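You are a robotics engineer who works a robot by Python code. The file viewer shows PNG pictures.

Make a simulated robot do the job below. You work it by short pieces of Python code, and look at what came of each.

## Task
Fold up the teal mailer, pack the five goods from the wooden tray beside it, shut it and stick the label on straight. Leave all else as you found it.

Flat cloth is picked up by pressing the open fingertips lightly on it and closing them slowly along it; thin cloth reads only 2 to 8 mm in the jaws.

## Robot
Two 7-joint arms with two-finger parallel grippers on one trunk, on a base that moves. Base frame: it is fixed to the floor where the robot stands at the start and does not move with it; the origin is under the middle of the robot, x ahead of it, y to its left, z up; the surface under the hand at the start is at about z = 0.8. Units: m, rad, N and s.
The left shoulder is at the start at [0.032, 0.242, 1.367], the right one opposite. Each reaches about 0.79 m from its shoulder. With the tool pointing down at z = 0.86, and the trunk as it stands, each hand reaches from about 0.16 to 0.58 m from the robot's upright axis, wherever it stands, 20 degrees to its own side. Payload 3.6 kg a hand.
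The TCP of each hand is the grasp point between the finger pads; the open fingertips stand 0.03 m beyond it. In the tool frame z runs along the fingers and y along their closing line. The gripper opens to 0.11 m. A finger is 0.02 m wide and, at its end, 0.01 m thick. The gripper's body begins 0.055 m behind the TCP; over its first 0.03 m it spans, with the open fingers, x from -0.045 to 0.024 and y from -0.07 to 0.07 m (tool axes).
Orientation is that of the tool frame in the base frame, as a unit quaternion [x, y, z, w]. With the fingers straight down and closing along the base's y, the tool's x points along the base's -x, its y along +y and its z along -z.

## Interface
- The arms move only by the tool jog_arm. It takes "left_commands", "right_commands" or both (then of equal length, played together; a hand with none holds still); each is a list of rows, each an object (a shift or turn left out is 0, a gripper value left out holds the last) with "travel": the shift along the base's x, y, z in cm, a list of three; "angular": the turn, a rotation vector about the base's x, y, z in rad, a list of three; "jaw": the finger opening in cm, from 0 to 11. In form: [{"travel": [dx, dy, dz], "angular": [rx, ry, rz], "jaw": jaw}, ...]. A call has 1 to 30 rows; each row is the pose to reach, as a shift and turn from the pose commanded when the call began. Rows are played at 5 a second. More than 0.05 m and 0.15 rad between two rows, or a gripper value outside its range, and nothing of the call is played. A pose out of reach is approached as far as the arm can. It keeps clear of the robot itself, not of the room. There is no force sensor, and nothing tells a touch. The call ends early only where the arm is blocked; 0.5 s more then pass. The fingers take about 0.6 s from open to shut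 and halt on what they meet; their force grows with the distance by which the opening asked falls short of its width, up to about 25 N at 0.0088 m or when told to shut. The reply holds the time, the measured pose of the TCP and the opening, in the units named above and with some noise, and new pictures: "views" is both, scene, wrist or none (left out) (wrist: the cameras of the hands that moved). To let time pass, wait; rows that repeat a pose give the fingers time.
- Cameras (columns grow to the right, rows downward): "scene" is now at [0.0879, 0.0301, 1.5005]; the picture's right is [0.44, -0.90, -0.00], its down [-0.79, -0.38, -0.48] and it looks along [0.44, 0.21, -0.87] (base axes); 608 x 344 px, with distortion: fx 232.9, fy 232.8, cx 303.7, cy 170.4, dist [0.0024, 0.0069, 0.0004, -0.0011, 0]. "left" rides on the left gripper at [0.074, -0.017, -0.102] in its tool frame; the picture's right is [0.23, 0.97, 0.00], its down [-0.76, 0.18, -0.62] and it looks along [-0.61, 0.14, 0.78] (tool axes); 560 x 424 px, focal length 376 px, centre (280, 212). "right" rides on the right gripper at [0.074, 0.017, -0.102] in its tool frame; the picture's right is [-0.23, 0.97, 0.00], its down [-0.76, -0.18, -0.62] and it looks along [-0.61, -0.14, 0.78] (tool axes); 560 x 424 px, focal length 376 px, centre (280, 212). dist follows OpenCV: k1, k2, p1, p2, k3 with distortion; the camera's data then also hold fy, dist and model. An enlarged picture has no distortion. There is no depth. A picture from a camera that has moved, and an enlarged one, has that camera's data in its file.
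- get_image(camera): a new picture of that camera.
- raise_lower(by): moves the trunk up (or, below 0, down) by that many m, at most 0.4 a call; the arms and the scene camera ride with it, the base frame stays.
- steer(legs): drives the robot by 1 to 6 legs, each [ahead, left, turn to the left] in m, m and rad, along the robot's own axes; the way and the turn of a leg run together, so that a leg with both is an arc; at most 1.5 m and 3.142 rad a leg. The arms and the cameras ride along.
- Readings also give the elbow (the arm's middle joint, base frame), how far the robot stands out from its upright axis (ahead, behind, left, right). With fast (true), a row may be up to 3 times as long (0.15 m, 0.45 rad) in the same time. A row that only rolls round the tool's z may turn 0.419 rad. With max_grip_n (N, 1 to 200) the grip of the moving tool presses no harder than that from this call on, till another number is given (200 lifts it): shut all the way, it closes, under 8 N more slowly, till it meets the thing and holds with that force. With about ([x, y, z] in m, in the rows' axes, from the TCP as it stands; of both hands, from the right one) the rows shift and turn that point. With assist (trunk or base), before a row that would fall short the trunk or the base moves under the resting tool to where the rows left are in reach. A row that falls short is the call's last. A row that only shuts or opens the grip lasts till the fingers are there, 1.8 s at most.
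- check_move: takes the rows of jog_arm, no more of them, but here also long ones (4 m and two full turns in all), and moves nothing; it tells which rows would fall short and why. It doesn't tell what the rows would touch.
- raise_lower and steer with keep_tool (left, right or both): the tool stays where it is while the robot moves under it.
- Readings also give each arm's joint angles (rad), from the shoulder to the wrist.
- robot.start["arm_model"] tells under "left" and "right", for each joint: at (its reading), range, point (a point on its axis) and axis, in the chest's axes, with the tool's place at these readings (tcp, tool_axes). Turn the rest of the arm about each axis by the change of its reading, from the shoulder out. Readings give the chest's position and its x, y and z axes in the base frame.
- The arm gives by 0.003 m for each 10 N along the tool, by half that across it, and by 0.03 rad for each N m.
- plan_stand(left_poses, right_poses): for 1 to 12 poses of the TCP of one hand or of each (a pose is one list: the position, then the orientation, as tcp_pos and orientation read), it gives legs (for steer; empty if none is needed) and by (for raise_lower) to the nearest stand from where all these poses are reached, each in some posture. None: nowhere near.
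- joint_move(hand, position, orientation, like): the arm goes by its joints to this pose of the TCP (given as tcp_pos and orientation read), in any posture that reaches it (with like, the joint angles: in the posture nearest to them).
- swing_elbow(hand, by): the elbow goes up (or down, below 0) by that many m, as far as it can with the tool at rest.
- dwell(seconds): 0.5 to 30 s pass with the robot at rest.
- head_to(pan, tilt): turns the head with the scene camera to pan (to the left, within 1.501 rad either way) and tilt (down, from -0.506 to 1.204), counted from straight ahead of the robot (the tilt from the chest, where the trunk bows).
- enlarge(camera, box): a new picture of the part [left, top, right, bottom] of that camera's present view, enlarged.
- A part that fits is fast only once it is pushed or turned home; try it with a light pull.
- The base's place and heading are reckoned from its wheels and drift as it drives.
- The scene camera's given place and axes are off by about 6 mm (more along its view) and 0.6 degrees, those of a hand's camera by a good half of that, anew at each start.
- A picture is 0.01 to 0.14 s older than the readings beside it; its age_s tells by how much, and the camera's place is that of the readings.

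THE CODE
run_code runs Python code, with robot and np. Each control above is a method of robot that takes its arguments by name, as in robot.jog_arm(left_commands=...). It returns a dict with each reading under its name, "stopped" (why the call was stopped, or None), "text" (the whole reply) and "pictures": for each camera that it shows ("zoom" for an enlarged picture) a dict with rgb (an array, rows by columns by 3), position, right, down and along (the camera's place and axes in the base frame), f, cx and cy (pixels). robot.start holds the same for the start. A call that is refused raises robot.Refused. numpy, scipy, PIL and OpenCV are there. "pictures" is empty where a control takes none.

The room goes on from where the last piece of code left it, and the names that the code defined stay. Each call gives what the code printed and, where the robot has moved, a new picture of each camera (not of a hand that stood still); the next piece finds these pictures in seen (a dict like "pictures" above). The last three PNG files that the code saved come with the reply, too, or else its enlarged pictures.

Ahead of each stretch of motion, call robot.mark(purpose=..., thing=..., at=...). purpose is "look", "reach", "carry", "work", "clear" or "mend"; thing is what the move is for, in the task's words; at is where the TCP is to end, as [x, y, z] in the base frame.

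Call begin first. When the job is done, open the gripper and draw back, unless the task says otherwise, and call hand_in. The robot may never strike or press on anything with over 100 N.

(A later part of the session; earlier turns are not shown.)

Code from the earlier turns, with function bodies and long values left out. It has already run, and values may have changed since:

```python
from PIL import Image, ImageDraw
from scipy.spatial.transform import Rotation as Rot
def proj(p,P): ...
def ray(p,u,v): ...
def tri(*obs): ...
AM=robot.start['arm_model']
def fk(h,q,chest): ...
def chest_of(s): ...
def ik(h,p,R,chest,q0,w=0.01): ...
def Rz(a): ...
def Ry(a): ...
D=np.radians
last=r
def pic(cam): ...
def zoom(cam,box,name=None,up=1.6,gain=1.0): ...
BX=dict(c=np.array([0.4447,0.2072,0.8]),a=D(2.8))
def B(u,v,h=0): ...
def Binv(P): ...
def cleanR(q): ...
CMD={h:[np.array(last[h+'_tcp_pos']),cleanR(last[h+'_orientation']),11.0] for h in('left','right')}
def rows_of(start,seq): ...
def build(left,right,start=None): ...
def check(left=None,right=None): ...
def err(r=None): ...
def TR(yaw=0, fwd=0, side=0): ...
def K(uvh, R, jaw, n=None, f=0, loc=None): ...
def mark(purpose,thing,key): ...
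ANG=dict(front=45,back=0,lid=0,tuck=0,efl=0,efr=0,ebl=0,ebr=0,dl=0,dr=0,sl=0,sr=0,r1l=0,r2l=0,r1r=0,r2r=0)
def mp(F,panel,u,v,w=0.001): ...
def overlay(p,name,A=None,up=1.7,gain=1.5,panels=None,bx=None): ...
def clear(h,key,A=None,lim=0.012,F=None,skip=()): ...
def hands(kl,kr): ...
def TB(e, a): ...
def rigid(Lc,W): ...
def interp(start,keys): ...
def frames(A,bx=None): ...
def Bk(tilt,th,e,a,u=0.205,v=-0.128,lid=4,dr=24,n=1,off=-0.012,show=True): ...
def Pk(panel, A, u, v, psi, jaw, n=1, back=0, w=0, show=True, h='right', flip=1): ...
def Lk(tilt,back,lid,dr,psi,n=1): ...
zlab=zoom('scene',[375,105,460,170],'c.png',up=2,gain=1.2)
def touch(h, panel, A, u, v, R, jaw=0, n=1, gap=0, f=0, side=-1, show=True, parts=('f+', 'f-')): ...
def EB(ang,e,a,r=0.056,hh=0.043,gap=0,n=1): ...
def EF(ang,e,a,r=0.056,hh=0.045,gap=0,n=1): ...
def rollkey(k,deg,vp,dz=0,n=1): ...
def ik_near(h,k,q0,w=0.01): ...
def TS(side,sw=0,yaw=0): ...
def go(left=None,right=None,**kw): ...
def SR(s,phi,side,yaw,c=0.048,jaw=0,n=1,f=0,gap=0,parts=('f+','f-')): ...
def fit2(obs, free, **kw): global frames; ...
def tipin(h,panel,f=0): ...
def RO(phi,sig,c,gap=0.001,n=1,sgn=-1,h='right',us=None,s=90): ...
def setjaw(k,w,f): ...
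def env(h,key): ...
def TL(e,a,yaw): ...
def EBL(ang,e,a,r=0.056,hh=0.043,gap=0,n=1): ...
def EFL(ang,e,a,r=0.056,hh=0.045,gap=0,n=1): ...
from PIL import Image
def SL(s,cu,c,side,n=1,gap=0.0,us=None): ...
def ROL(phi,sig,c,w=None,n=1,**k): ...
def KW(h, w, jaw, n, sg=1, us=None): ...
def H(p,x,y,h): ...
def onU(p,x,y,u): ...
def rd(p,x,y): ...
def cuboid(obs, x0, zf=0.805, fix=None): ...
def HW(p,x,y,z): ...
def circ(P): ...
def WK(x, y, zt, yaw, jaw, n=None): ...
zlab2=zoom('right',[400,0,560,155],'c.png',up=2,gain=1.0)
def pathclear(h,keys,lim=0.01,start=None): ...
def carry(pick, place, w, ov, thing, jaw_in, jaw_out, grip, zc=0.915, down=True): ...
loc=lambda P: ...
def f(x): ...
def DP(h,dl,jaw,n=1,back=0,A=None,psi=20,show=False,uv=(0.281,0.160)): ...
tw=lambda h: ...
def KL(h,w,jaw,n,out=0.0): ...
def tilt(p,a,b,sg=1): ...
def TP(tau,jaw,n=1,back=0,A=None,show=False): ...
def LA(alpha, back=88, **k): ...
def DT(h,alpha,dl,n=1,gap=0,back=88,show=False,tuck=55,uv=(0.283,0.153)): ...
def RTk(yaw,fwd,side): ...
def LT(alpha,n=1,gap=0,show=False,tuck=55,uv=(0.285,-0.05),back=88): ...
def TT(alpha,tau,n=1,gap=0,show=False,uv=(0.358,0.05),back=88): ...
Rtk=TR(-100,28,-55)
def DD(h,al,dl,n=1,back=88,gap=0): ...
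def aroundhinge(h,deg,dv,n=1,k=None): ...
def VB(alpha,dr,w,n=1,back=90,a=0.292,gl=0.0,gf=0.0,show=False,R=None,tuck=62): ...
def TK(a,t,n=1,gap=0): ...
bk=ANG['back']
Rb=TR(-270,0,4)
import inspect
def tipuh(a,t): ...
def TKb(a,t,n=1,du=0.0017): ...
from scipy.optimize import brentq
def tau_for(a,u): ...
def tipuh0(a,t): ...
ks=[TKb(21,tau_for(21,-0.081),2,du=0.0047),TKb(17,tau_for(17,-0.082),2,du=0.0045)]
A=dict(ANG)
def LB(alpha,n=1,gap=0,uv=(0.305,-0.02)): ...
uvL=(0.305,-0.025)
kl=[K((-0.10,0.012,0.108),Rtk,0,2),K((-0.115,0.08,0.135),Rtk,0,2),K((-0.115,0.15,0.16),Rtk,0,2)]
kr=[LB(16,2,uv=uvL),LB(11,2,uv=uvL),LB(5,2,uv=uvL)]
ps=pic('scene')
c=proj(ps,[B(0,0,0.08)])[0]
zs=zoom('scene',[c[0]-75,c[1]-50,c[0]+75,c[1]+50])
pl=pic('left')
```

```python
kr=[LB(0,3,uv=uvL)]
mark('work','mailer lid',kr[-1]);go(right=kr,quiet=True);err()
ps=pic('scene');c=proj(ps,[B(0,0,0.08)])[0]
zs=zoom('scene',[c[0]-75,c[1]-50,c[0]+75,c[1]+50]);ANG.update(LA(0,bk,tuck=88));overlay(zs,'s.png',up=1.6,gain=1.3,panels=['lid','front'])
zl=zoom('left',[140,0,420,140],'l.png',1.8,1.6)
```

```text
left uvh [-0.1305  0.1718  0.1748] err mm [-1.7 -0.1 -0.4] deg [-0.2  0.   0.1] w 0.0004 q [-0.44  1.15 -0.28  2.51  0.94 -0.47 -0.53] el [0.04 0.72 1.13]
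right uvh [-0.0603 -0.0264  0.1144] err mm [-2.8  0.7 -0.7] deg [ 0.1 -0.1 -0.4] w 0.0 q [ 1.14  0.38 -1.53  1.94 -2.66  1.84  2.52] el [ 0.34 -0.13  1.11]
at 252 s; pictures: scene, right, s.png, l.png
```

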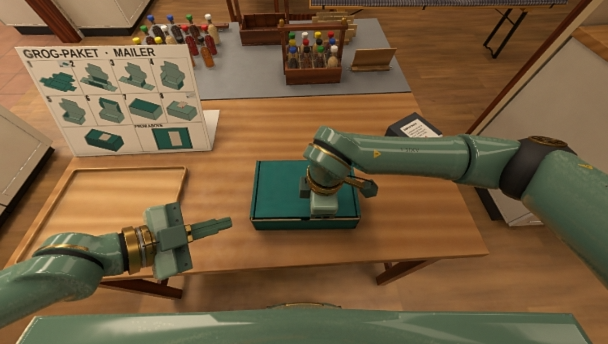

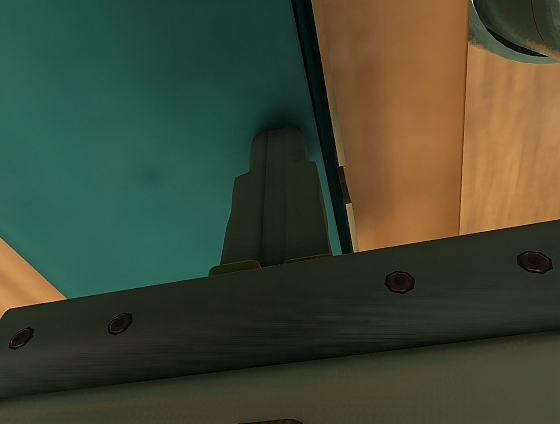

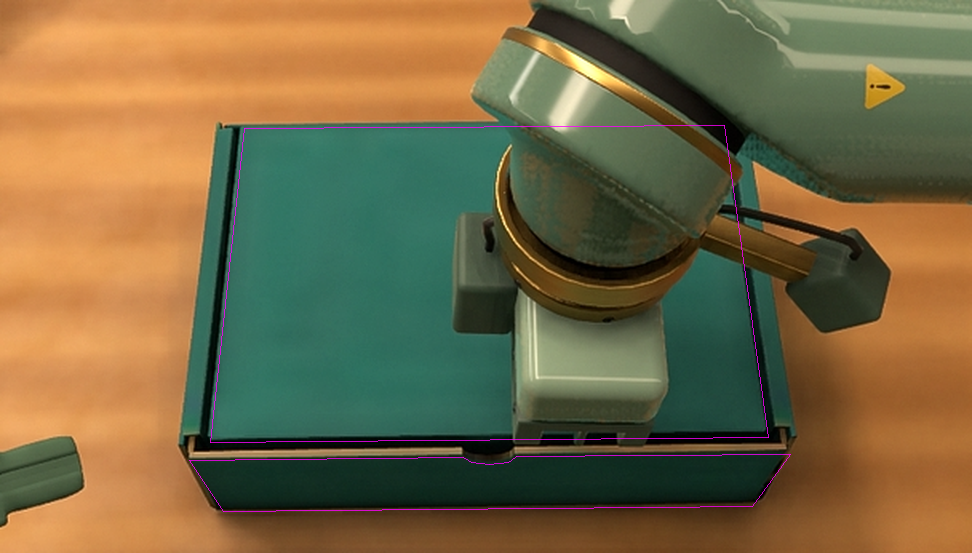

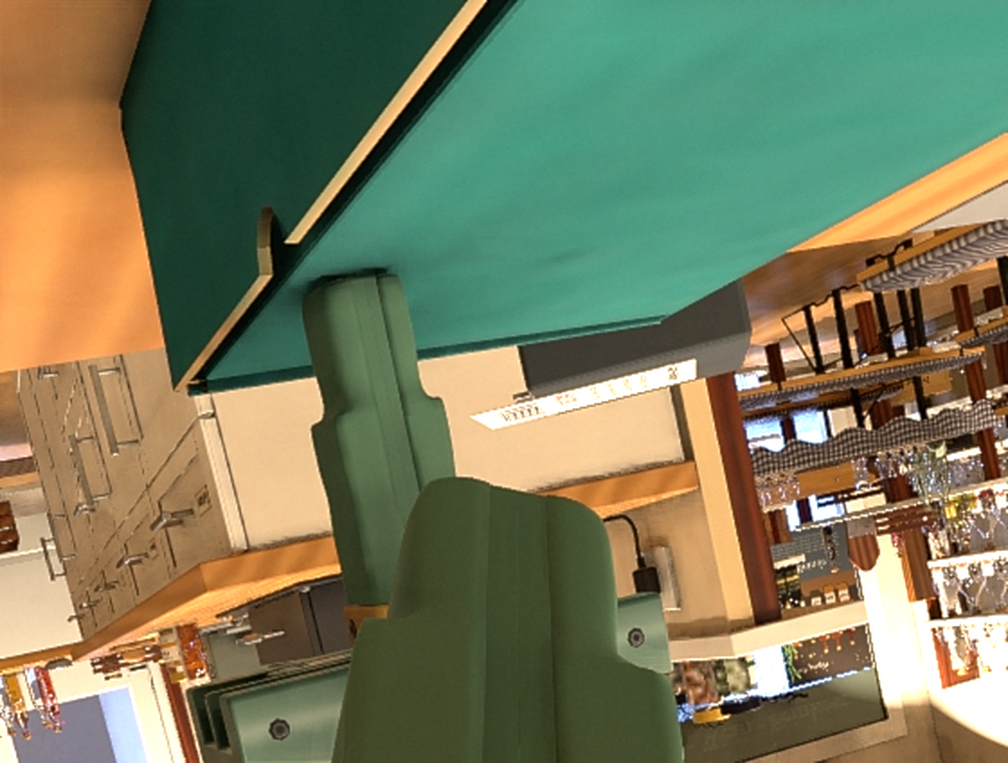

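```python
kr=[LB(-0.9,1,uv=uvL)]
mark('work','mailer lid',kr[-1]);go(right=kr,quiet=True);err()
kr=[K((-0.0575,-0.027,0.093),Rb,0,1),K((-0.055,-0.06,0.14),Rb,0,2)]
mark('clear','mailer lid',kr[-1]);go(right=kr,quiet=True);err()
ps=pic('scene');c=proj(ps,[B(0,0,0.08)])[0]
zs=zoom('scene',[c[0]-75,c[1]-50,c[0]+75,c[1]+50]);ANG.update(LA(0,bk,tuck=88));overlay(zs,'s.png',up=1.6,gain=1.3,panels=['lid','front'])
zl=zoom('left',[140,0,420,140],'l.png',1.8,1.6);zl['up']=1.8
```

```text
left uvh [-0.1304  0.1718  0.1748] err mm [-1.6 -0.1 -0.4] deg [-0.2  0.   0.1] w 0.0004 q [-0.44  1.15 -0.28  2.51  0.94 -0.47 -0.53] el [0.04 0.72 1.13]
right uvh [-0.0599 -0.0263  0.1127] err mm [-2.3  0.8 -0.3] deg [ 0.1 -0.1 -0.4] w 0.0 q [ 1.13  0.38 -1.53  1.93 -2.66  1.84  2.52] el [ 0.34 -0.13  1.11]
left uvh [-0.1303  0.1719  0.1747] err mm [-1.5  0.  -0.5] deg [-0.2  0.   0.1] w 0.0004 q [-0.44  1.15 -0.28  2.51  0.94 -0.47 -0.53] el [0.05 0.72 1.13]
right uvh [-0.0557 -0.0624  0.1667] err mm [-0.7 -0.3 -3.2] deg [ 0.2  0.  -0.3] w 0.0 q [ 1.23  0.5  -1.47  2.07 -2.57  1.92  2.48] el [ 0.34 -0.17  1.14]
at 253 s; pictures: scene, right, s.png, l.png
```

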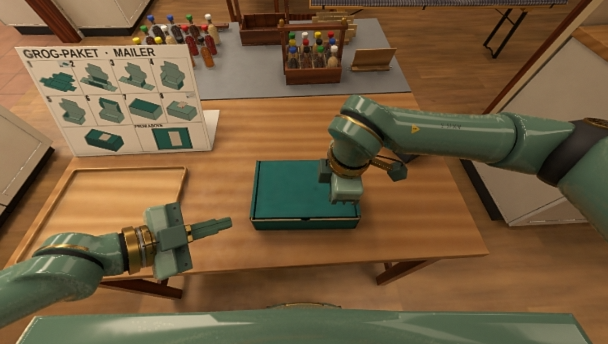

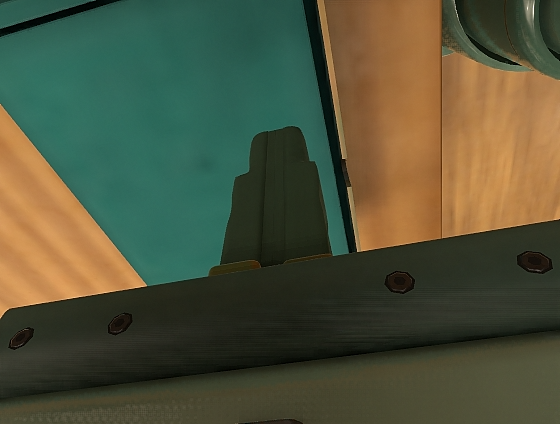

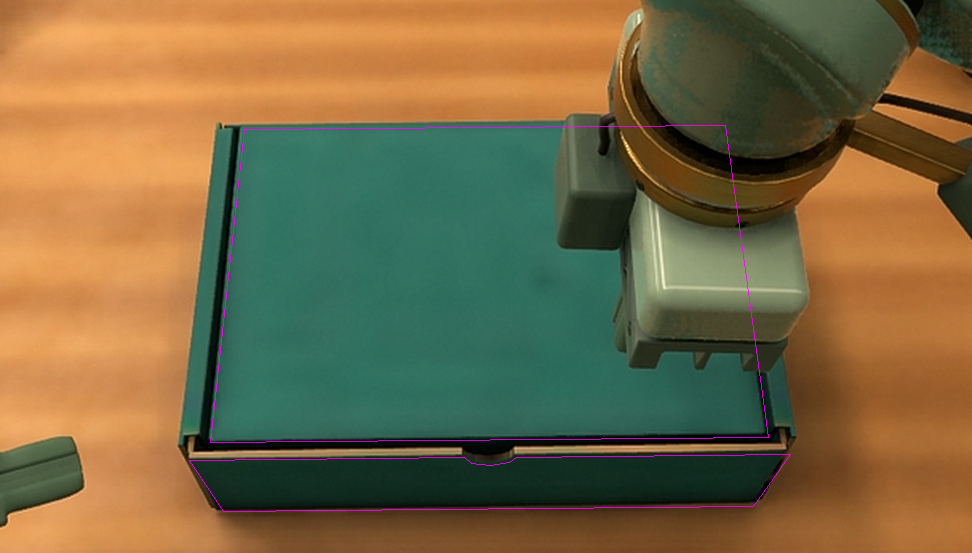

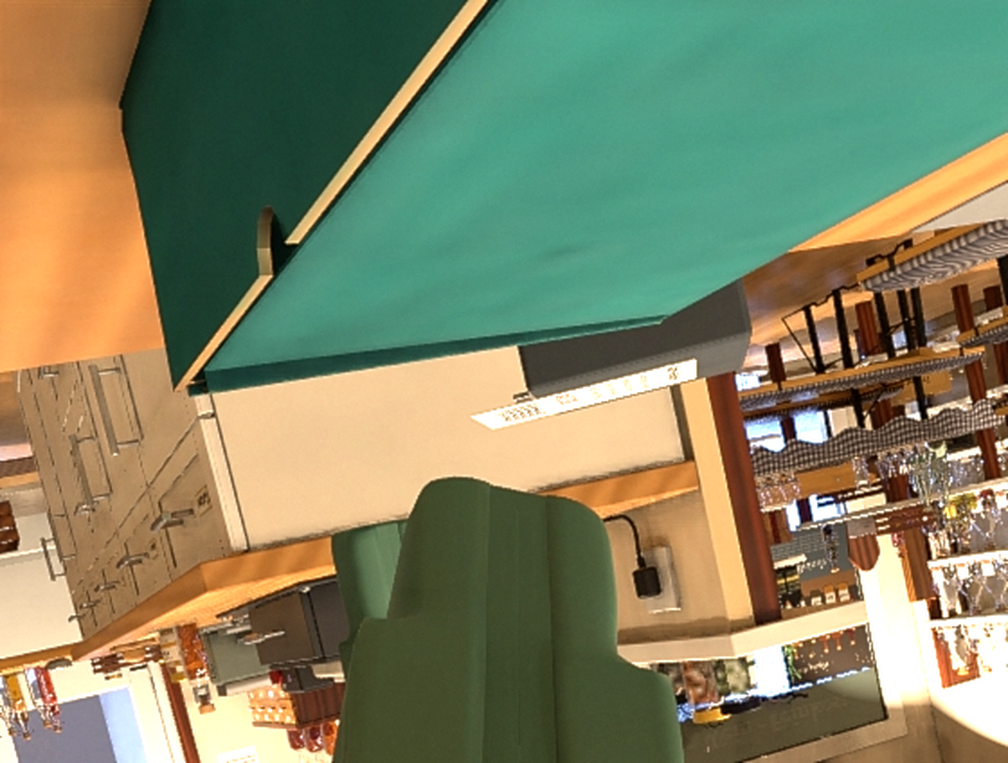

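```python
zc=zoom('scene',[120,85,215,158],'card.png',1.7,1.1)
zc2=zoom('scene',[140,120,205,156],'card2.png',1.7,1.1)
zl2=zoom('left',[262,50,355,120],'lab_l.png',1.6,1.0);zl2['up']=1.6
print(zl2['rgb'].shape,zc['rgb'].shape)
```

```text
(424, 560, 3) (346, 608, 3)
at 253 s; pictures: card.png, card2.png, lab_l.png
```

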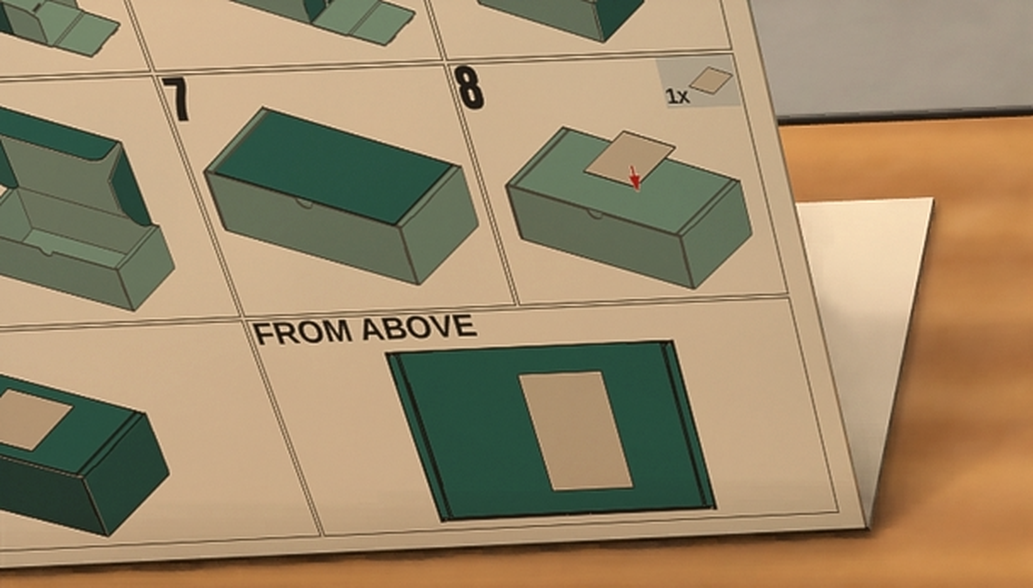

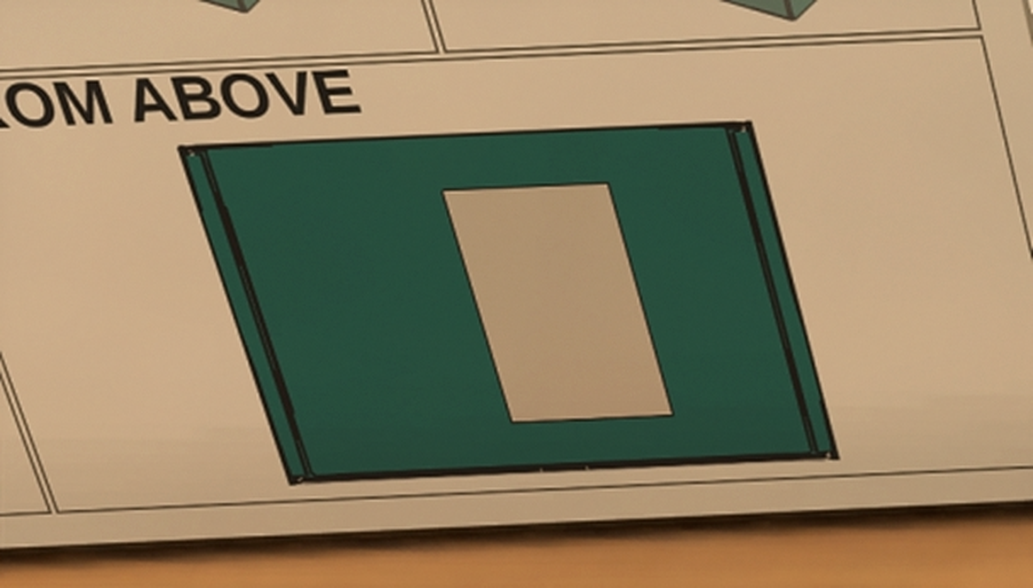

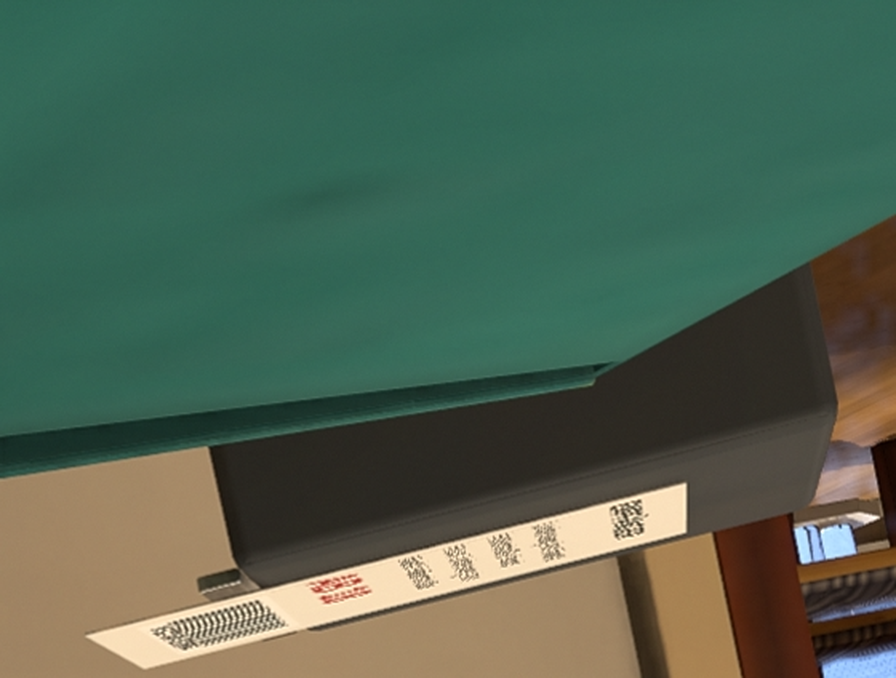

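```python
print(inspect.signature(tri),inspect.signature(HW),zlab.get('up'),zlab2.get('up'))
def sv(p,name,up,gain=1):
    im=np.clip(p['rgb'].astype(float)*gain,0,255).astype(np.uint8);Image.fromarray(im).resize((int(im.shape[1]*up),int(im.shape[0]*up)),Image.LANCZOS).save(name)
sv(zlab,'a.png',zlab.get('up',1.6));sv(zlab2,'b.png',zlab2.get('up',2))
import cv2
src=np.float32([[179,146],[751,122],[839,459],[290,484]]);dst=np.float32([[0.1335,0.0845],[-0.1335,0.0845],[-0.1335,-0.0845],[0.1335,-0.0845]])
Hm=cv2.getPerspectiveTransform(src,dst);print(cv2.perspectiveTransform(np.float32([[[443,191],[609,183],[673,414],[512,422]]]),Hm).round(4))
```

```text
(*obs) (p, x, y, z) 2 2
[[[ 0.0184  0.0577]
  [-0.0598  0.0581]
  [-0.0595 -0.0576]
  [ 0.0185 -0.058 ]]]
at 253 s; pictures: a.png, b.png
```

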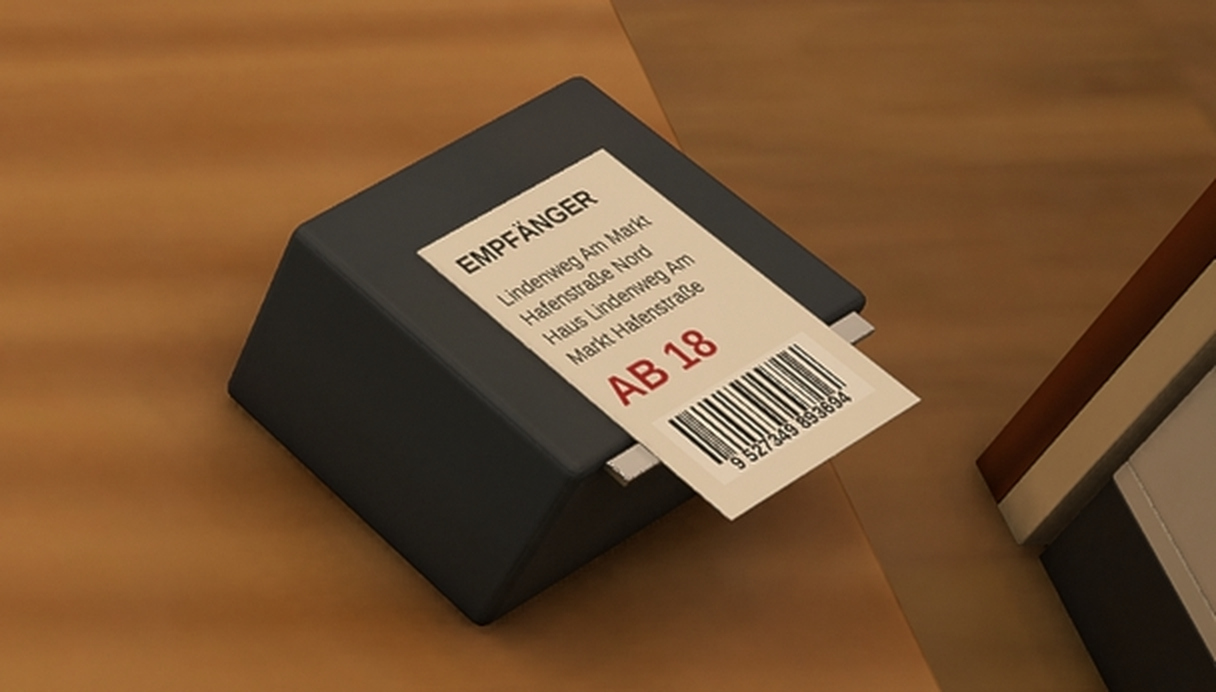

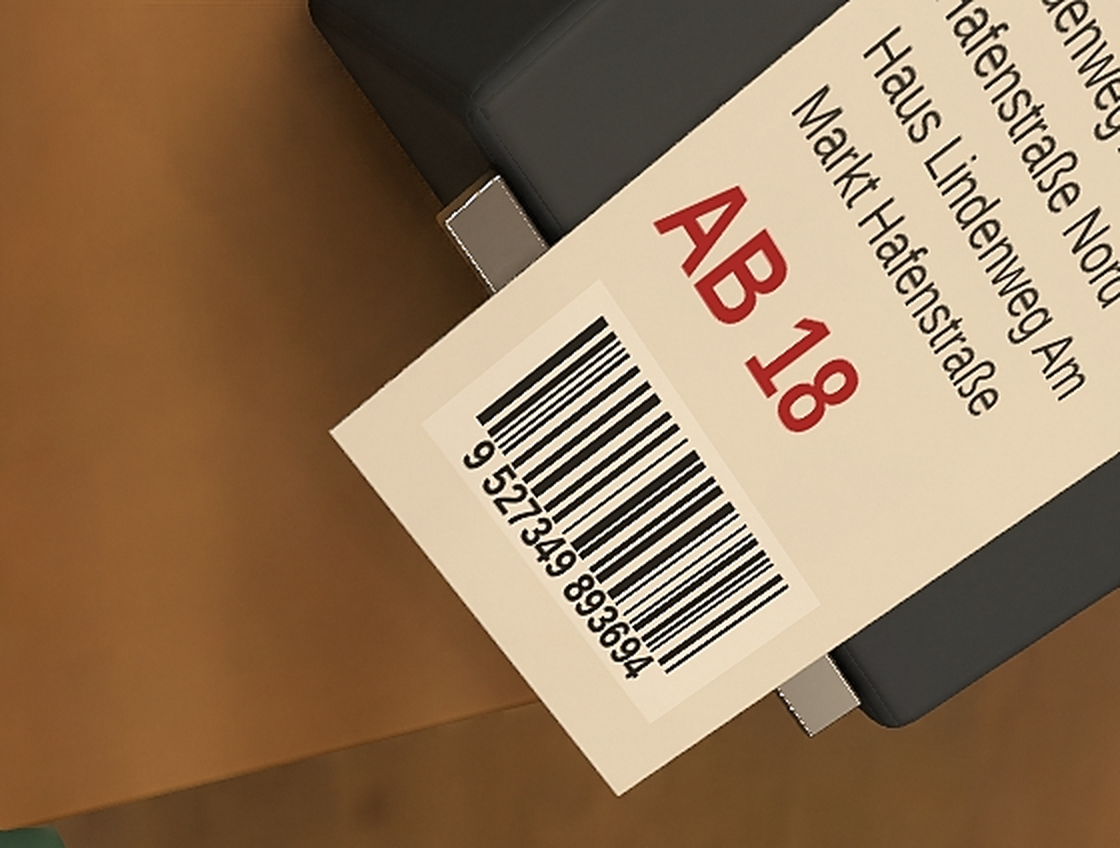

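```python
def RAY(p,x,y):
    up=p.get('up',1);return p['position'],ray(p,(x+.5)/up-.5,(y+.5)/up-.5)
def TRI(*obs):
    A=np.zeros((3,3));b=np.zeros(3);rs=[RAY(*o) for o in obs]
    for o,d in rs:
        d=d/np.linalg.norm(d);M=np.eye(3)-np.outer(d,d);A+=M;b+=M@o
    P=np.linalg.solve(A,b);return P.round(4),[round(float(np.linalg.norm(np.cross(P-o,d/np.linalg.norm(d))))*1000,1) for o,d in rs]
print('endL',TRI((zlab,732,520),(zlab2,330,431),(zl2,86,635)),TRI((zlab,732,520),(zlab2,330,431)))
print('endR',TRI((zlab,920,400),(zlab2,619,796),(zl2,143,668)),TRI((zlab,920,400),(zlab2,619,796)))
print('farL',TRI((zlab,417,251),(zl2,686,483)))
print('farR',TRI((zlab,604,149),(zl2,688,531)))
print('plateL',TRI((zlab,627,478),(zlab2,446,222),(zl2,199,590)))
print('plateR',TRI((zlab,873,329),(zlab2,812,735)))
print(zlab['position'],zlab2['position'],zl2['position'])
for z in (0.870,0.873,0.876):print(z,[np.round(HW(zlab,*q,z),4) for q in[(732,520),(920,400),(417,251),(604,149)]])
```

```text
endL (array([ 0.5524, -0.1581,  0.8726]), [1.1, 0.5, 1.6]) (array([ 0.5522, -0.159 ,  0.8713]), [0.2, 0.2])
endR (array([ 0.5935, -0.2233,  0.8722]), [1.0, 0.5, 1.3]) (array([ 0.5944, -0.2252,  0.8695]), [0.2, 0.2])
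farL (array([ 0.6492, -0.0965,  0.873 ]), [1.0, 1.0])
farR (array([ 0.6907, -0.162 ,  0.8723]), [1.5, 1.5])
plateL (array([ 0.567 , -0.1351,  0.8715]), [0.5, 0.5, 0.9])
plateR (array([ 0.6226, -0.2229,  0.8669]), [0.2, 0.2])
[0.15725273 0.20109643 1.39935448] [ 0.47868085 -0.04428838  1.145414  ] [0.26476628 0.4778101  0.96133018]
0.87 [array([ 0.5531, -0.16  ,  0.87  ]), array([ 0.594 , -0.2246,  0.87  ]), array([ 0.6508, -0.0984,  0.87  ]), array([ 0.6912, -0.1638,  0.87  ])]
0.873 [array([ 0.5509, -0.1579,  0.873 ]), array([ 0.5915, -0.2222,  0.873 ]), array([ 0.648 , -0.0967,  0.873 ]), array([ 0.6882, -0.1617,  0.873 ])]
0.876 [array([ 0.5486, -0.1559,  0.876 ]), array([ 0.589 , -0.2198,  0.876 ]), array([ 0.6452, -0.095 ,  0.876 ]), array([ 0.6851, -0.1596,  0.876 ])]
at 253 s; pictures: none, as the robot has not moved
```

```python
LAX=D(32.4);LEND=np.array([0.5727,-0.1905,0.8725])
def RH(az,pitch,s):
    # fingers level, pointing along azimuth az, dipped by pitch; s=+1: tool y up (camera left), -1: tool y down
    z=np.array([1.,0,0]);y=np.array([0,0,s*1.]);return Rz(az)@Ry(D(pitch))@np.stack([np.cross(y,z),y,z],1)
def poses(s,dip=10,grip=0.017):
    Rg=RH(LAX,0,s);tip=LEND+grip*Rg[:,2];g=(tip-0.03*Rg[:,2],Rg)
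    Rl=RH(BX['a'],dip,s);far=B(0.0578,-0.0205,0.085);tip=far-(0.115-grip)*Rl[:,2];l=(tip-0.03*Rl[:,2],Rl)
    return g,l
def quat(R):return [float(x) for x in Rot.from_matrix(R).as_quat()]
rng=np.random.default_rng(0)
def sols(h,p,R,ch,n=24):
    lo,hi=np.array(AM[h]['range']).T;out=[]
    for i in range(n):
        q,e,er=ik(h,p,R,ch,rng.uniform(lo+.1,hi-.1),w=0.001)
        if e<0.002 and er<0.02:
            el=fk(h,q,ch)[2][3];out.append((q,el,min((q-lo).min(),(hi-q).min())))
    return out
for s in(1,-1):
    g,l=poses(s);print('s',s,g[0].round(3),l[0].round(3))
    pre=(g[0]-0.04*g[1][:,2],g[1])
    print(robot.plan_stand(right_poses=[[*map(float,p),*quat(R)] for p,R in(g,pre,l)])['text'])
    print('grasp only',robot.plan_stand(right_poses=[[*map(float,p),*quat(R)] for p,R in(g,pre)])['text'])
    for q,el,m in sols('right',*g,chest_of(last),12):print('  ',q.round(2),el.round(2),round(m,2))
```

```text
s 1 [ 0.562 -0.197  0.872] [0.371 0.174 0.907]
legs: [[-0.075, -0.15, 0.0]]
by: -0.1
grasp only legs: []
by: -0.1
   [ 1.18  0.76 -2.55  0.91  1.13  1.57  1.4 ] [ 0.28 -0.25  1.13] 0.02
   [ 1.18  0.25  2.55  0.91  0.4  -2.22 -0.17] [ 0.34 -0.14  1.1 ] 0.02
   [ 0.29  0.45  0.15  0.91 -1.25  1.2   2.41] [ 0.17 -0.18  0.99] 0.59
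   [ 0.66  0.9  -1.32  0.91 -2.16 -1.11 -0.79] [ 0.2  -0.27  1.08] 0.7
   [ 0.79  0.91 -1.59  0.91 -1.92 -1.19 -0.84] [ 0.22 -0.27  1.1 ] 0.87
   [ 0.29  0.57 -0.1   0.91  2.83 -1.09 -0.22] [ 0.16 -0.21  1.01] 0.03
   [ 0.82  0.9  -1.66  0.91 -1.86 -1.21 -0.84] [ 0.22 -0.27  1.1 ] 0.87
   [ 0.88  0.9  -1.8   0.91 -1.75 -1.25 -0.86] [ 0.23 -0.27  1.1 ] 0.77
s -1 [ 0.562 -0.197  0.872] [0.371 0.174 0.907]
legs: [[-0.075, -0.15, 0.0]]
by: -0.1
grasp only legs: []
by: -0.1
   [ 0.35  0.28  0.52  0.91 -1.75  1.41 -0.71] [ 0.18 -0.14  0.98] 0.68
   [ 1.17  0.24  2.53  0.91  0.43 -2.23  2.98] [ 0.34 -0.13  1.1 ] 0.02
   [ 0.5   0.12  0.96  0.91  1.86 -1.72 -2.93] [ 0.22 -0.1   0.99] 0.07
   [ 1.17  0.24  2.53  0.91  0.43 -2.23  2.98] [ 0.34 -0.13  1.1 ] 0.02
   [ 0.4   0.78 -0.66  0.91 -0.2   1.01 -1.09] [ 0.17 -0.25  1.04] 0.87
   [ 0.64  0.89 -1.28  0.91  0.35  1.1  -1.37] [ 0.2  -0.27  1.08] 0.87
   [ 0.29  0.58 -0.11  0.91  2.84 -1.08  2.91] [ 0.16 -0.21  1.01] 0.02
   [ 1.18  0.25  2.55  0.91  1.97  2.22 -1.75] [ 0.34 -0.14  1.1 ] 0.02
   [ 0.95  0.07  1.94  0.91  1.11 -2.24 -2.98] [ 0.31 -0.09  1.05] 0.02
   [ 0.74  0.04  1.49  0.91  1.49 -2.05 -2.9 ] [ 0.27 -0.08  1.02] 0.11
   [ 1.18  0.25  2.55  0.91  0.4  -2.22  2.97] [ 0.34 -0.14  1.1 ] 0.02
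at 253 s; pictures: scene
```

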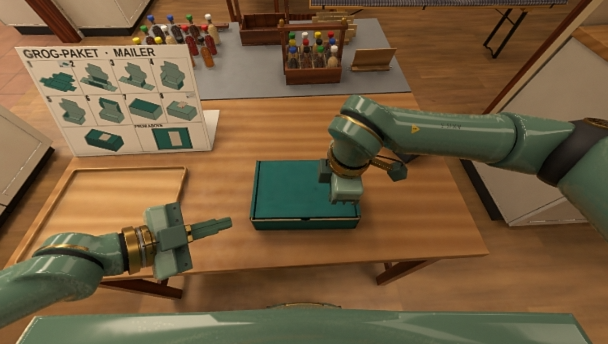

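```python
print('cabinet corner',np.round(HW(dict(ps,up=1),500,222,0.0),2),np.round(HW(dict(ps,up=1),478,190,0.0),2))
Rpark=TR(-100,10,-25)
def plan_label(s,sh):
    g,l=poses(s);sh=np.array([sh[0],sh[1],0]);z=g[1][:,2]
    ks=[(np.array([0.44,-0.12,1.0])-sh,Rot.from_rotvec(0.5*Rot.from_matrix(g[1]@CMD['right'][1].T).as_rotvec()).as_matrix()@CMD['right'][1],2,4),(g[0]-0.06*z+[0,0,0.01]-sh,g[1],2,4),(g[0]-sh,g[1],2,2),(g[0]-0.02*z+[0,0,0.08]-sh,g[1],0,2),(l[0]+[0.0,0,0.05]-sh,l[1],0,6),(l[0]-sh,l[1],0,2)]
    kl=[(B(0.0,0.22,0.22)-sh,Rpark,0,8)]
    return kl,ks
def chk(kl,ks):
    S,n=build(kl,ks);idx=list(range(n)) if n<=30 else sorted(set(np.linspace(0,n-1,30).round().astype(int)))
    r=robot.check_move(**{h+'_commands':rows_of(CMD[h],[S[h][i] for i in idx]) for h in S});return n,r['text']
for s in(1,-1):
    for sh in[(-0.05,-0.15),(-0.08,-0.17),(-0.11,-0.2)]:
        print(s,sh,chk(*plan_label(s,sh)))
```

```text
cabinet corner [ 0.67 -1.03  0.  ] [ 0.89 -0.99  0.  ]
1 (-0.05, -0.15) (36, "right hand would fall short: row 28 (row 28: the arm would meet the robot's body; short by 0.03 m and 0.035 rad; another posture of the arm reaches the last pose; with assist the robot looks for a place from which the rows are in reach)")
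1 (-0.08, -0.17) (36, "right hand would fall short: row 28 (row 28: the arm would meet the robot's body; short by 0.042 m and 0.052 rad; the last pose is in reach with the trunk moved by -0.1 m; with assist the robot looks for a place from which the rows are in reach)")
1 (-0.11, -0.2) (36, "right hand would fall short: row 27, 28, 29, 30 (row 27: the arm would meet the robot's body; short by 0.041 m and 0.052 rad; the last pose is in reach with the trunk moved by -0.15 m; with assist the robot looks for a place from which the rows are in reach)")
-1 (-0.05, -0.15) (28, 'right hand would fall short: row 5, 6, 7, 8, 9, 10, 11, 12, 13, 14, 15, 16, 17, 18, 19, 20, 21, 22, 23, 24, 25, 26, 27, 28 (row 5: joint 5 at its end (1 is at the shoulder); short by 0.005 m and 0.017 rad; another posture of the arm reaches the last pose; with assist the robot looks for a place from which the rows are in reach)')
-1 (-0.08, -0.17) (28, 'right hand would fall short: row 6, 7, 8, 9, 10, 11, 12, 13, 14, 15, 16, 17, 18, 19, 20, 21, 22, 23, 24, 25, 26, 27, 28 (row 6: joint 5 at its end (1 is at the shoulder); short by 0.016 m and 0.087 rad; the last pose is in reach with the trunk moved by -0.1 m; with assist the robot looks for a place from which the rows are in reach)')
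-1 (-0.11, -0.2) (28, 'right hand would fall short: row 6, 7, 8, 9, 10, 11, 12, 13, 14, 15, 16, 17, 18, 19, 20, 21, 22, 23, 24, 25, 26, 27, 28 (row 6: joint 5 at its end (1 is at the shoulder); short by 0.005 m and 0.035 rad; the last pose is in reach with the trunk moved by -0.15 m; with assist the robot looks for a place from which the rows are in reach)')
at 253 s; pictures: scene
```

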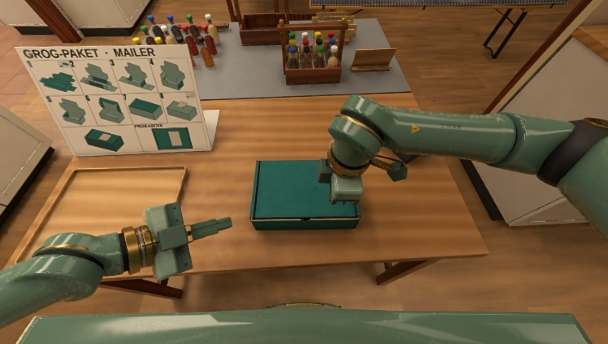

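```python
def plan_label(s,sh):
    g,l=poses(s);sh=np.array(sh);z=g[1][:,2]
    ks=[(np.array([0.44,-0.12,1.0])-sh,Rot.from_rotvec(0.5*Rot.from_matrix(g[1]@CMD['right'][1].T).as_rotvec()).as_matrix()@CMD['right'][1],2,4),(g[0]-0.06*z+[0,0,0.01]-sh,g[1],2,4),(g[0]+0.005*z-sh,g[1],2,2),(g[0]-0.02*z+[0,0,0.08]-sh,g[1],0,2),(l[0]+[0.0,0,0.05]-sh,l[1],0,6),(l[0]-sh,l[1],0,2),(l[0]-0.04*l[1][:,2]-sh,l[1],0,2),(l[0]+[-0.04,-0.1,0.05]-sh,l[1],0,2)]
    kl=[(B(0.0,0.22,0.22)-sh,Rpark,0,8)]
    return kl,ks
for sh in[(-0.075,-0.15,-0.1),(-0.11,-0.12,-0.1),(-0.14,-0.12,-0.1),(-0.14,-0.15,-0.12),(-0.11,-0.1,-0.06),(-0.1,-0.1,0),(-0.09,-0.08,0)]:
    print(sh,chk(*plan_label(1,sh)))
```

```text
(-0.075, -0.15, -0.1) (41, "right hand would fall short: row 19, 20, 21, 22, 23, 24, 25, 26, 27, 28, 29, 30 (row 19: the arm would meet the robot's body; short by 0.083 m and 0.122 rad; the last pose is in reach with the trunk moved by 0.1 m; with assist the robot looks for a place from which the rows are in reach)")
(-0.11, -0.12, -0.1) (41, "right hand would fall short: row 29, 30 (row 29: the arm would meet the robot's body; short by 0.039 m and 0.0 rad; the last pose is in reach with the trunk moved by 0.05 m; with assist the robot looks for a place from which the rows are in reach)")
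(-0.14, -0.12, -0.1) (41, 'every row is in reach')
(-0.14, -0.15, -0.12) (41, "right hand would fall short: row 19, 20, 21, 22, 23, 24, 25, 26, 27, 28, 29, 30 (row 19: the arm would meet the robot's body; short by 0.054 m and 0.087 rad; another posture of the arm reaches the last pose; with assist the robot looks for a place from which the rows are in reach)")
(-0.11, -0.1, -0.06) (41, "right hand would fall short: row 30 (row 30: the arm would meet the robot's body; short by 0.032 m and 0.0 rad; another posture of the arm reaches the last pose; with assist the robot looks for a place from which the rows are in reach)")
(-0.1, -0.1, 0) (41, 'every row is in reach')
(-0.09, -0.08, 0) (41, 'every row is in reach')
at 253 s; pictures: scene
```

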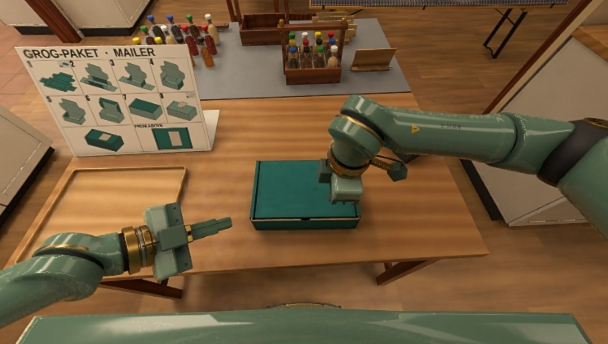

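```python
def plan2(sh):
    g,l=poses(1);sh=np.array(sh);z=g[1][:,2]
    ks=[(np.array([0.44,-0.12,1.0]),Rot.from_rotvec(0.5*Rot.from_matrix(g[1]@CMD['right'][1].T).as_rotvec()).as_matrix()@CMD['right'][1],2,4),(g[0]-0.06*z+[0,0,0.01],g[1],2,4),(g[0]+0.005*z,g[1],2,2),(g[0]-0.02*z+[0,0,0.08],g[1],0,2),(l[0]+[0.0,0,0.05]-sh,l[1],0,6),(l[0]-sh,l[1],0,2),(l[0]-0.05*l[1][:,2]-sh,l[1],0,2),(l[0]+[-0.04,-0.1,0.05]-sh,l[1],0,2)]
    kl=[(B(0.0,0.22,0.22)-sh,Rpark,0,8)]
    return kl,ks
for sh in[(-0.10,-0.05,0),(-0.12,-0.08,0),(-0.14,-0.05,0),(-0.14,0,0),(-0.12,0,0),(-0.16,0,0)]:
    print(sh,chk(*plan2(sh)))
g,l=poses(1);ks=plan2((0,0,0))[1][:3]
q=np.array(last['right_joint angles'])
for p,R,j in interp(CMD['right'],ks):
    q,e,er=ik_near('right',(p,R),q);pts=fk('right',q,chest_of(last))[2]
    print(p.round(3),R[:,2].round(2),q.round(2),pts[3].round(2),pts[5].round(2),round(e,3),clear('right',(p,R,j)))
```

```text
(-0.1, -0.05, 0) (41, 'every row is in reach')
(-0.12, -0.08, 0) (42, 'every row is in reach')
(-0.14, -0.05, 0) (41, 'every row is in reach')
(-0.14, 0, 0) (40, 'every row is in reach')
(-0.12, 0, 0) (40, 'every row is in reach')
(-0.16, 0, 0) (40, 'every row is in reach')
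[0.39  0.107 0.973] [-0.02  0.16 -0.99] [ 1.16  0.63 -1.37  2.11 -2.5   1.85  2.49] [ 0.32 -0.2   1.14] [0.39 0.08 1.16] 0.0 {}
[0.396 0.082 0.976] [-0.03  0.26 -0.97] [ 1.08  0.75 -1.26  2.13 -2.42  1.76  2.5 ] [ 0.29 -0.23  1.13] [0.4  0.03 1.16] 0.0 {}
[0.401 0.056 0.979] [-0.03  0.35 -0.94] [ 1.    0.86 -1.15  2.13 -2.31  1.66  2.5 ] [ 0.27 -0.26  1.13] [ 0.41 -0.01  1.16] 0.0 {}
[0.407 0.031 0.982] [-0.02  0.44 -0.9 ] [ 0.91  0.96 -1.05  2.12 -2.18  1.55  2.5 ] [ 0.24 -0.28  1.14] [ 0.41 -0.05  1.15] 0.0 {}
[0.412 0.006 0.985] [-0.01  0.52 -0.86] [ 0.82  1.05 -0.96  2.09 -2.03  1.44  2.48] [ 0.21 -0.3   1.14] [ 0.41 -0.09  1.15] 0.0 {}
[ 0.418 -0.019  0.988] [ 0.02  0.59 -0.8 ] [ 0.73  1.13 -0.87  2.04 -1.87  1.34  2.45] [ 0.19 -0.31  1.15] [ 0.41 -0.13  1.14] 0.0 {}
[ 0.423 -0.044  0.991] [ 0.06  0.66 -0.75] [ 0.64  1.19 -0.79  1.99 -1.69  1.25  2.4 ] [ 0.17 -0.32  1.16] [ 0.41 -0.17  1.13] 0.0 {}
[ 0.429 -0.07   0.994] [ 0.1   0.72 -0.68] [ 0.56  1.25 -0.73  1.92 -1.51  1.18  2.34] [ 0.15 -0.33  1.17] [ 0.41 -0.21  1.12] 0.0 {}
[ 0.434 -0.095  0.997] [ 0.15  0.77 -0.62] [ 0.47  1.3  -0.66  1.85 -1.32  1.13  2.26] [ 0.14 -0.34  1.18] [ 0.41 -0.24  1.11] 0.0 {}
[ 0.44 -0.12  1.  ] [ 0.2   0.81 -0.55] [ 0.39  1.33 -0.61  1.78 -1.15  1.11  2.18] [ 0.13 -0.34  1.18] [ 0.4  -0.27  1.1 ] 0.0 {}
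[ 0.447 -0.131  0.988] [ 0.26  0.84 -0.48] [ 0.31  1.3  -0.57  1.7  -1.02  1.08  2.13] [ 0.13 -0.34  1.17] [ 0.4  -0.29  1.08] 0.0 {}
[ 0.454 -0.142  0.976] [ 0.33  0.85 -0.41] [ 0.25  1.26 -0.54  1.63 -0.92  1.07  2.1 ] [ 0.12 -0.33  1.16] [ 0.39 -0.3   1.05] 0.0 {}
[ 0.461 -0.153  0.965] [ 0.4   0.85 -0.34] [ 0.2   1.22 -0.5   1.56 -0.83  1.06  2.07] [ 0.12 -0.33  1.14] [ 0.39 -0.31  1.03] 0.0 {}
[ 0.468 -0.164  0.953] [ 0.47  0.84 -0.28] [ 0.16  1.16 -0.47  1.48 -0.75  1.07  2.06] [ 0.12 -0.32  1.13] [ 0.38 -0.32  1.01] 0.0 {}
[ 0.476 -0.175  0.941] [ 0.54  0.82 -0.22] [ 0.14  1.1  -0.44  1.41 -0.69  1.07  2.06] [ 0.11 -0.31  1.11] [ 0.37 -0.33  0.98] 0.0 {}
[ 0.483 -0.186  0.93 ] [ 0.6   0.78 -0.16] [ 0.12  1.04 -0.41  1.33 -0.63  1.07  2.06] [ 0.11 -0.31  1.09] [ 0.37 -0.33  0.96] 0.0 {}
[ 0.49  -0.197  0.918] [ 0.67  0.73 -0.11] [ 0.11  0.98 -0.39  1.26 -0.57  1.07  2.08] [ 0.11 -0.3   1.08] [ 0.36 -0.34  0.94] 0.0 {}
[ 0.497 -0.208  0.906] [ 0.73  0.68 -0.06] [ 0.12  0.92 -0.37  1.19 -0.52  1.07  2.1 ] [ 0.11 -0.28  1.07] [ 0.36 -0.34  0.92] 0.0 {}
[ 0.504 -0.219  0.894] [ 0.79  0.61 -0.03] [ 0.12  0.87 -0.35  1.13 -0.47  1.06  2.13] [ 0.12 -0.27  1.05] [ 0.35 -0.33  0.9 ] 0.0 {}
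[ 0.511 -0.23   0.883] [ 0.84  0.54 -0.  ] [ 0.13  0.81 -0.32  1.06 -0.42  1.04  2.16] [ 0.12 -0.26  1.04] [ 0.35 -0.33  0.88] 0.0 {}
[ 0.539 -0.212  0.878] [0.84 0.54 0.  ] [ 0.24  0.76 -0.38  0.99 -0.46  1.02  2.18] [ 0.14 -0.25  1.03] [ 0.38 -0.31  0.88] 0.0 {'f+:disp': 17, 'f-:disp': 11, 'body:table': 8}
[ 0.566 -0.195  0.872] [0.84 0.54 0.  ] [ 0.34  0.69 -0.42  0.9  -0.49  1.01  2.19] [ 0.17 -0.23  1.03] [ 0.41 -0.3   0.87] 0.0 {'f+:disp': 8, 'f-:disp': 0, 'body:table': 2}
at 253 s; pictures: scene
```

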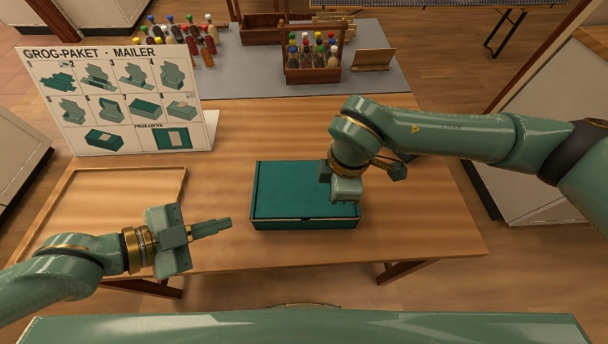

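```python
print('table right edge',[np.round(HW(zlab,*q,0.8),3) for q in[(610,0),(830,465),(940,690)]],np.round(HW(dict(ps,up=1),486,253,0.8),3),np.round(HW(dict(ps,up=1),412,93,0.8),3))
zg=zoom('scene',[90,185,250,290]);up=1.7
I=Image.fromarray(np.clip(zg['rgb']*1.3,0,255).astype(np.uint8)).resize((int(zg['rgb'].shape[1]*up),int(zg['rgb'].shape[0]*up)),Image.LANCZOS);Dr=ImageDraw.Draw(I)
p=np.array(last['left_tcp_pos']);R=cleanR(last['left_orientation'])
def boxl(x0,x1,y0,y1,z0,z1,col):
    import itertools
    C=list(itertools.product((x0,x1),(y0,y1),(z0,z1)))
    for a,b in itertools.combinations(C,2):
        if sum(i!=j for i,j in zip(a,b))==1:
            uv=(proj(zg,[p+R@np.array(a),p+R@np.array(b)])+.5)*up-.5;Dr.line([tuple(uv[0]),tuple(uv[1])],fill=col)
boxl(-.024,.024,-.07,.07,-.085,-.055,(255,0,255));boxl(-.01,.01,-.01,.01,0.005,.03,(255,255,0));I.save('g.png');zg['up']=up
```

```text
table right edge [array([ 0.835, -0.234,  0.8  ]), array([ 0.626, -0.244,  0.8  ]), array([ 0.544, -0.249,  0.8  ])] [ 0.298 -0.254  0.8  ] [ 0.902 -0.23   0.8  ]
at 253 s; pictures: g.png
```

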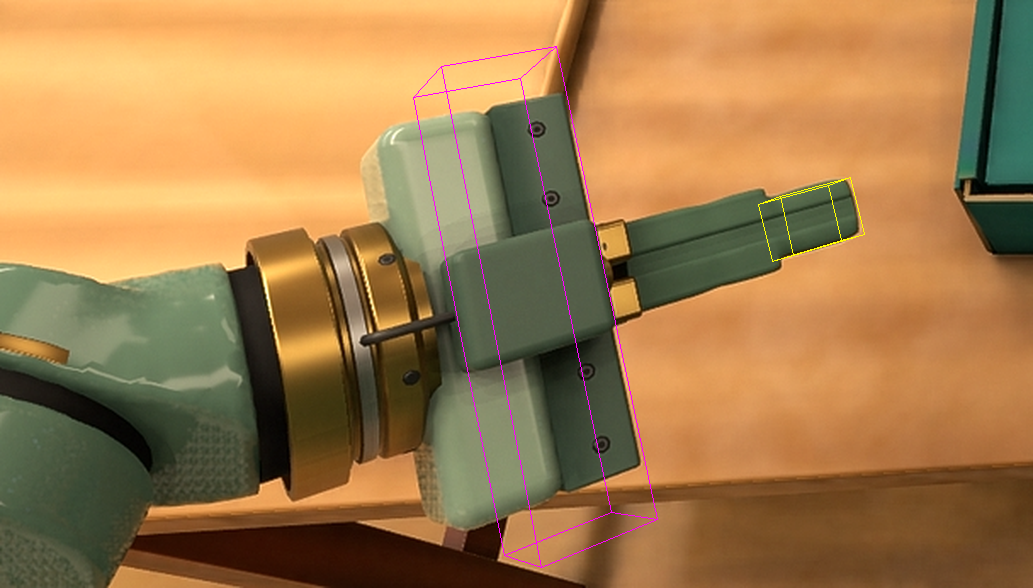

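```python
Rg=RH(LAX,1,1);zg_=Rg[:,2]
def GK(ins,dz=0,dl=0,jaw=2.0,n=2,R=None):
    # fingertips 'ins' in from the label's free end
    R=Rg if R is None else R
    return (LEND+ins*np.array([np.cos(LAX),np.sin(LAX),0])+dl*np.array([-np.sin(LAX),np.cos(LAX),0])+[0,0,dz]-0.03*R[:,2],R,jaw,n)
Rm=Rot.from_rotvec(0.55*Rot.from_matrix(Rg@CMD['right'][1].T).as_rotvec()).as_matrix()@CMD['right'][1]
kr=[(np.array([0.45,-0.11,0.985]),Rm,2.0,4),GK(-0.03,dz=0.003,n=4)]
check(right=kr)
mark('reach','label',GK(0.017));go(right=kr)
pr=pic('right');sv(pr,'r.png',1.8,1.2);pr['up']=1.8
ps=pic('scene');c=proj(ps,[LEND])[0];zs=zoom('scene',[c[0]-45,c[1]-30,c[0]+45,c[1]+30],'s.png',1.7,1.1);zs['up']=1.7
zl2=zoom('left',[245,45,355,128],'lab_l.png',1.6,1.0);zl2['up']=1.6
```

```text
20 rows; every row is in reach
t 257.5
left uvh [-0.1304  0.1716  0.1748] err mm [-1.6 -0.3 -0.4] deg [-0.2  0.   0.1] w 0.0004 q [-0.44  1.15 -0.27  2.51  0.94 -0.47 -0.53] el [0.04 0.73 1.13]
right uvh [ 0.0814 -0.415   0.0747] err mm [-1.   1.8 -1.3] deg [ 0.5  0.3 -0.1] w 0.0198 q [ 0.16  0.77 -0.29  1.05 -0.52  1.02  2.23] el [ 0.13 -0.25  1.03]
at 257 s; pictures: scene, right, r.png, s.png, lab_l.png
```

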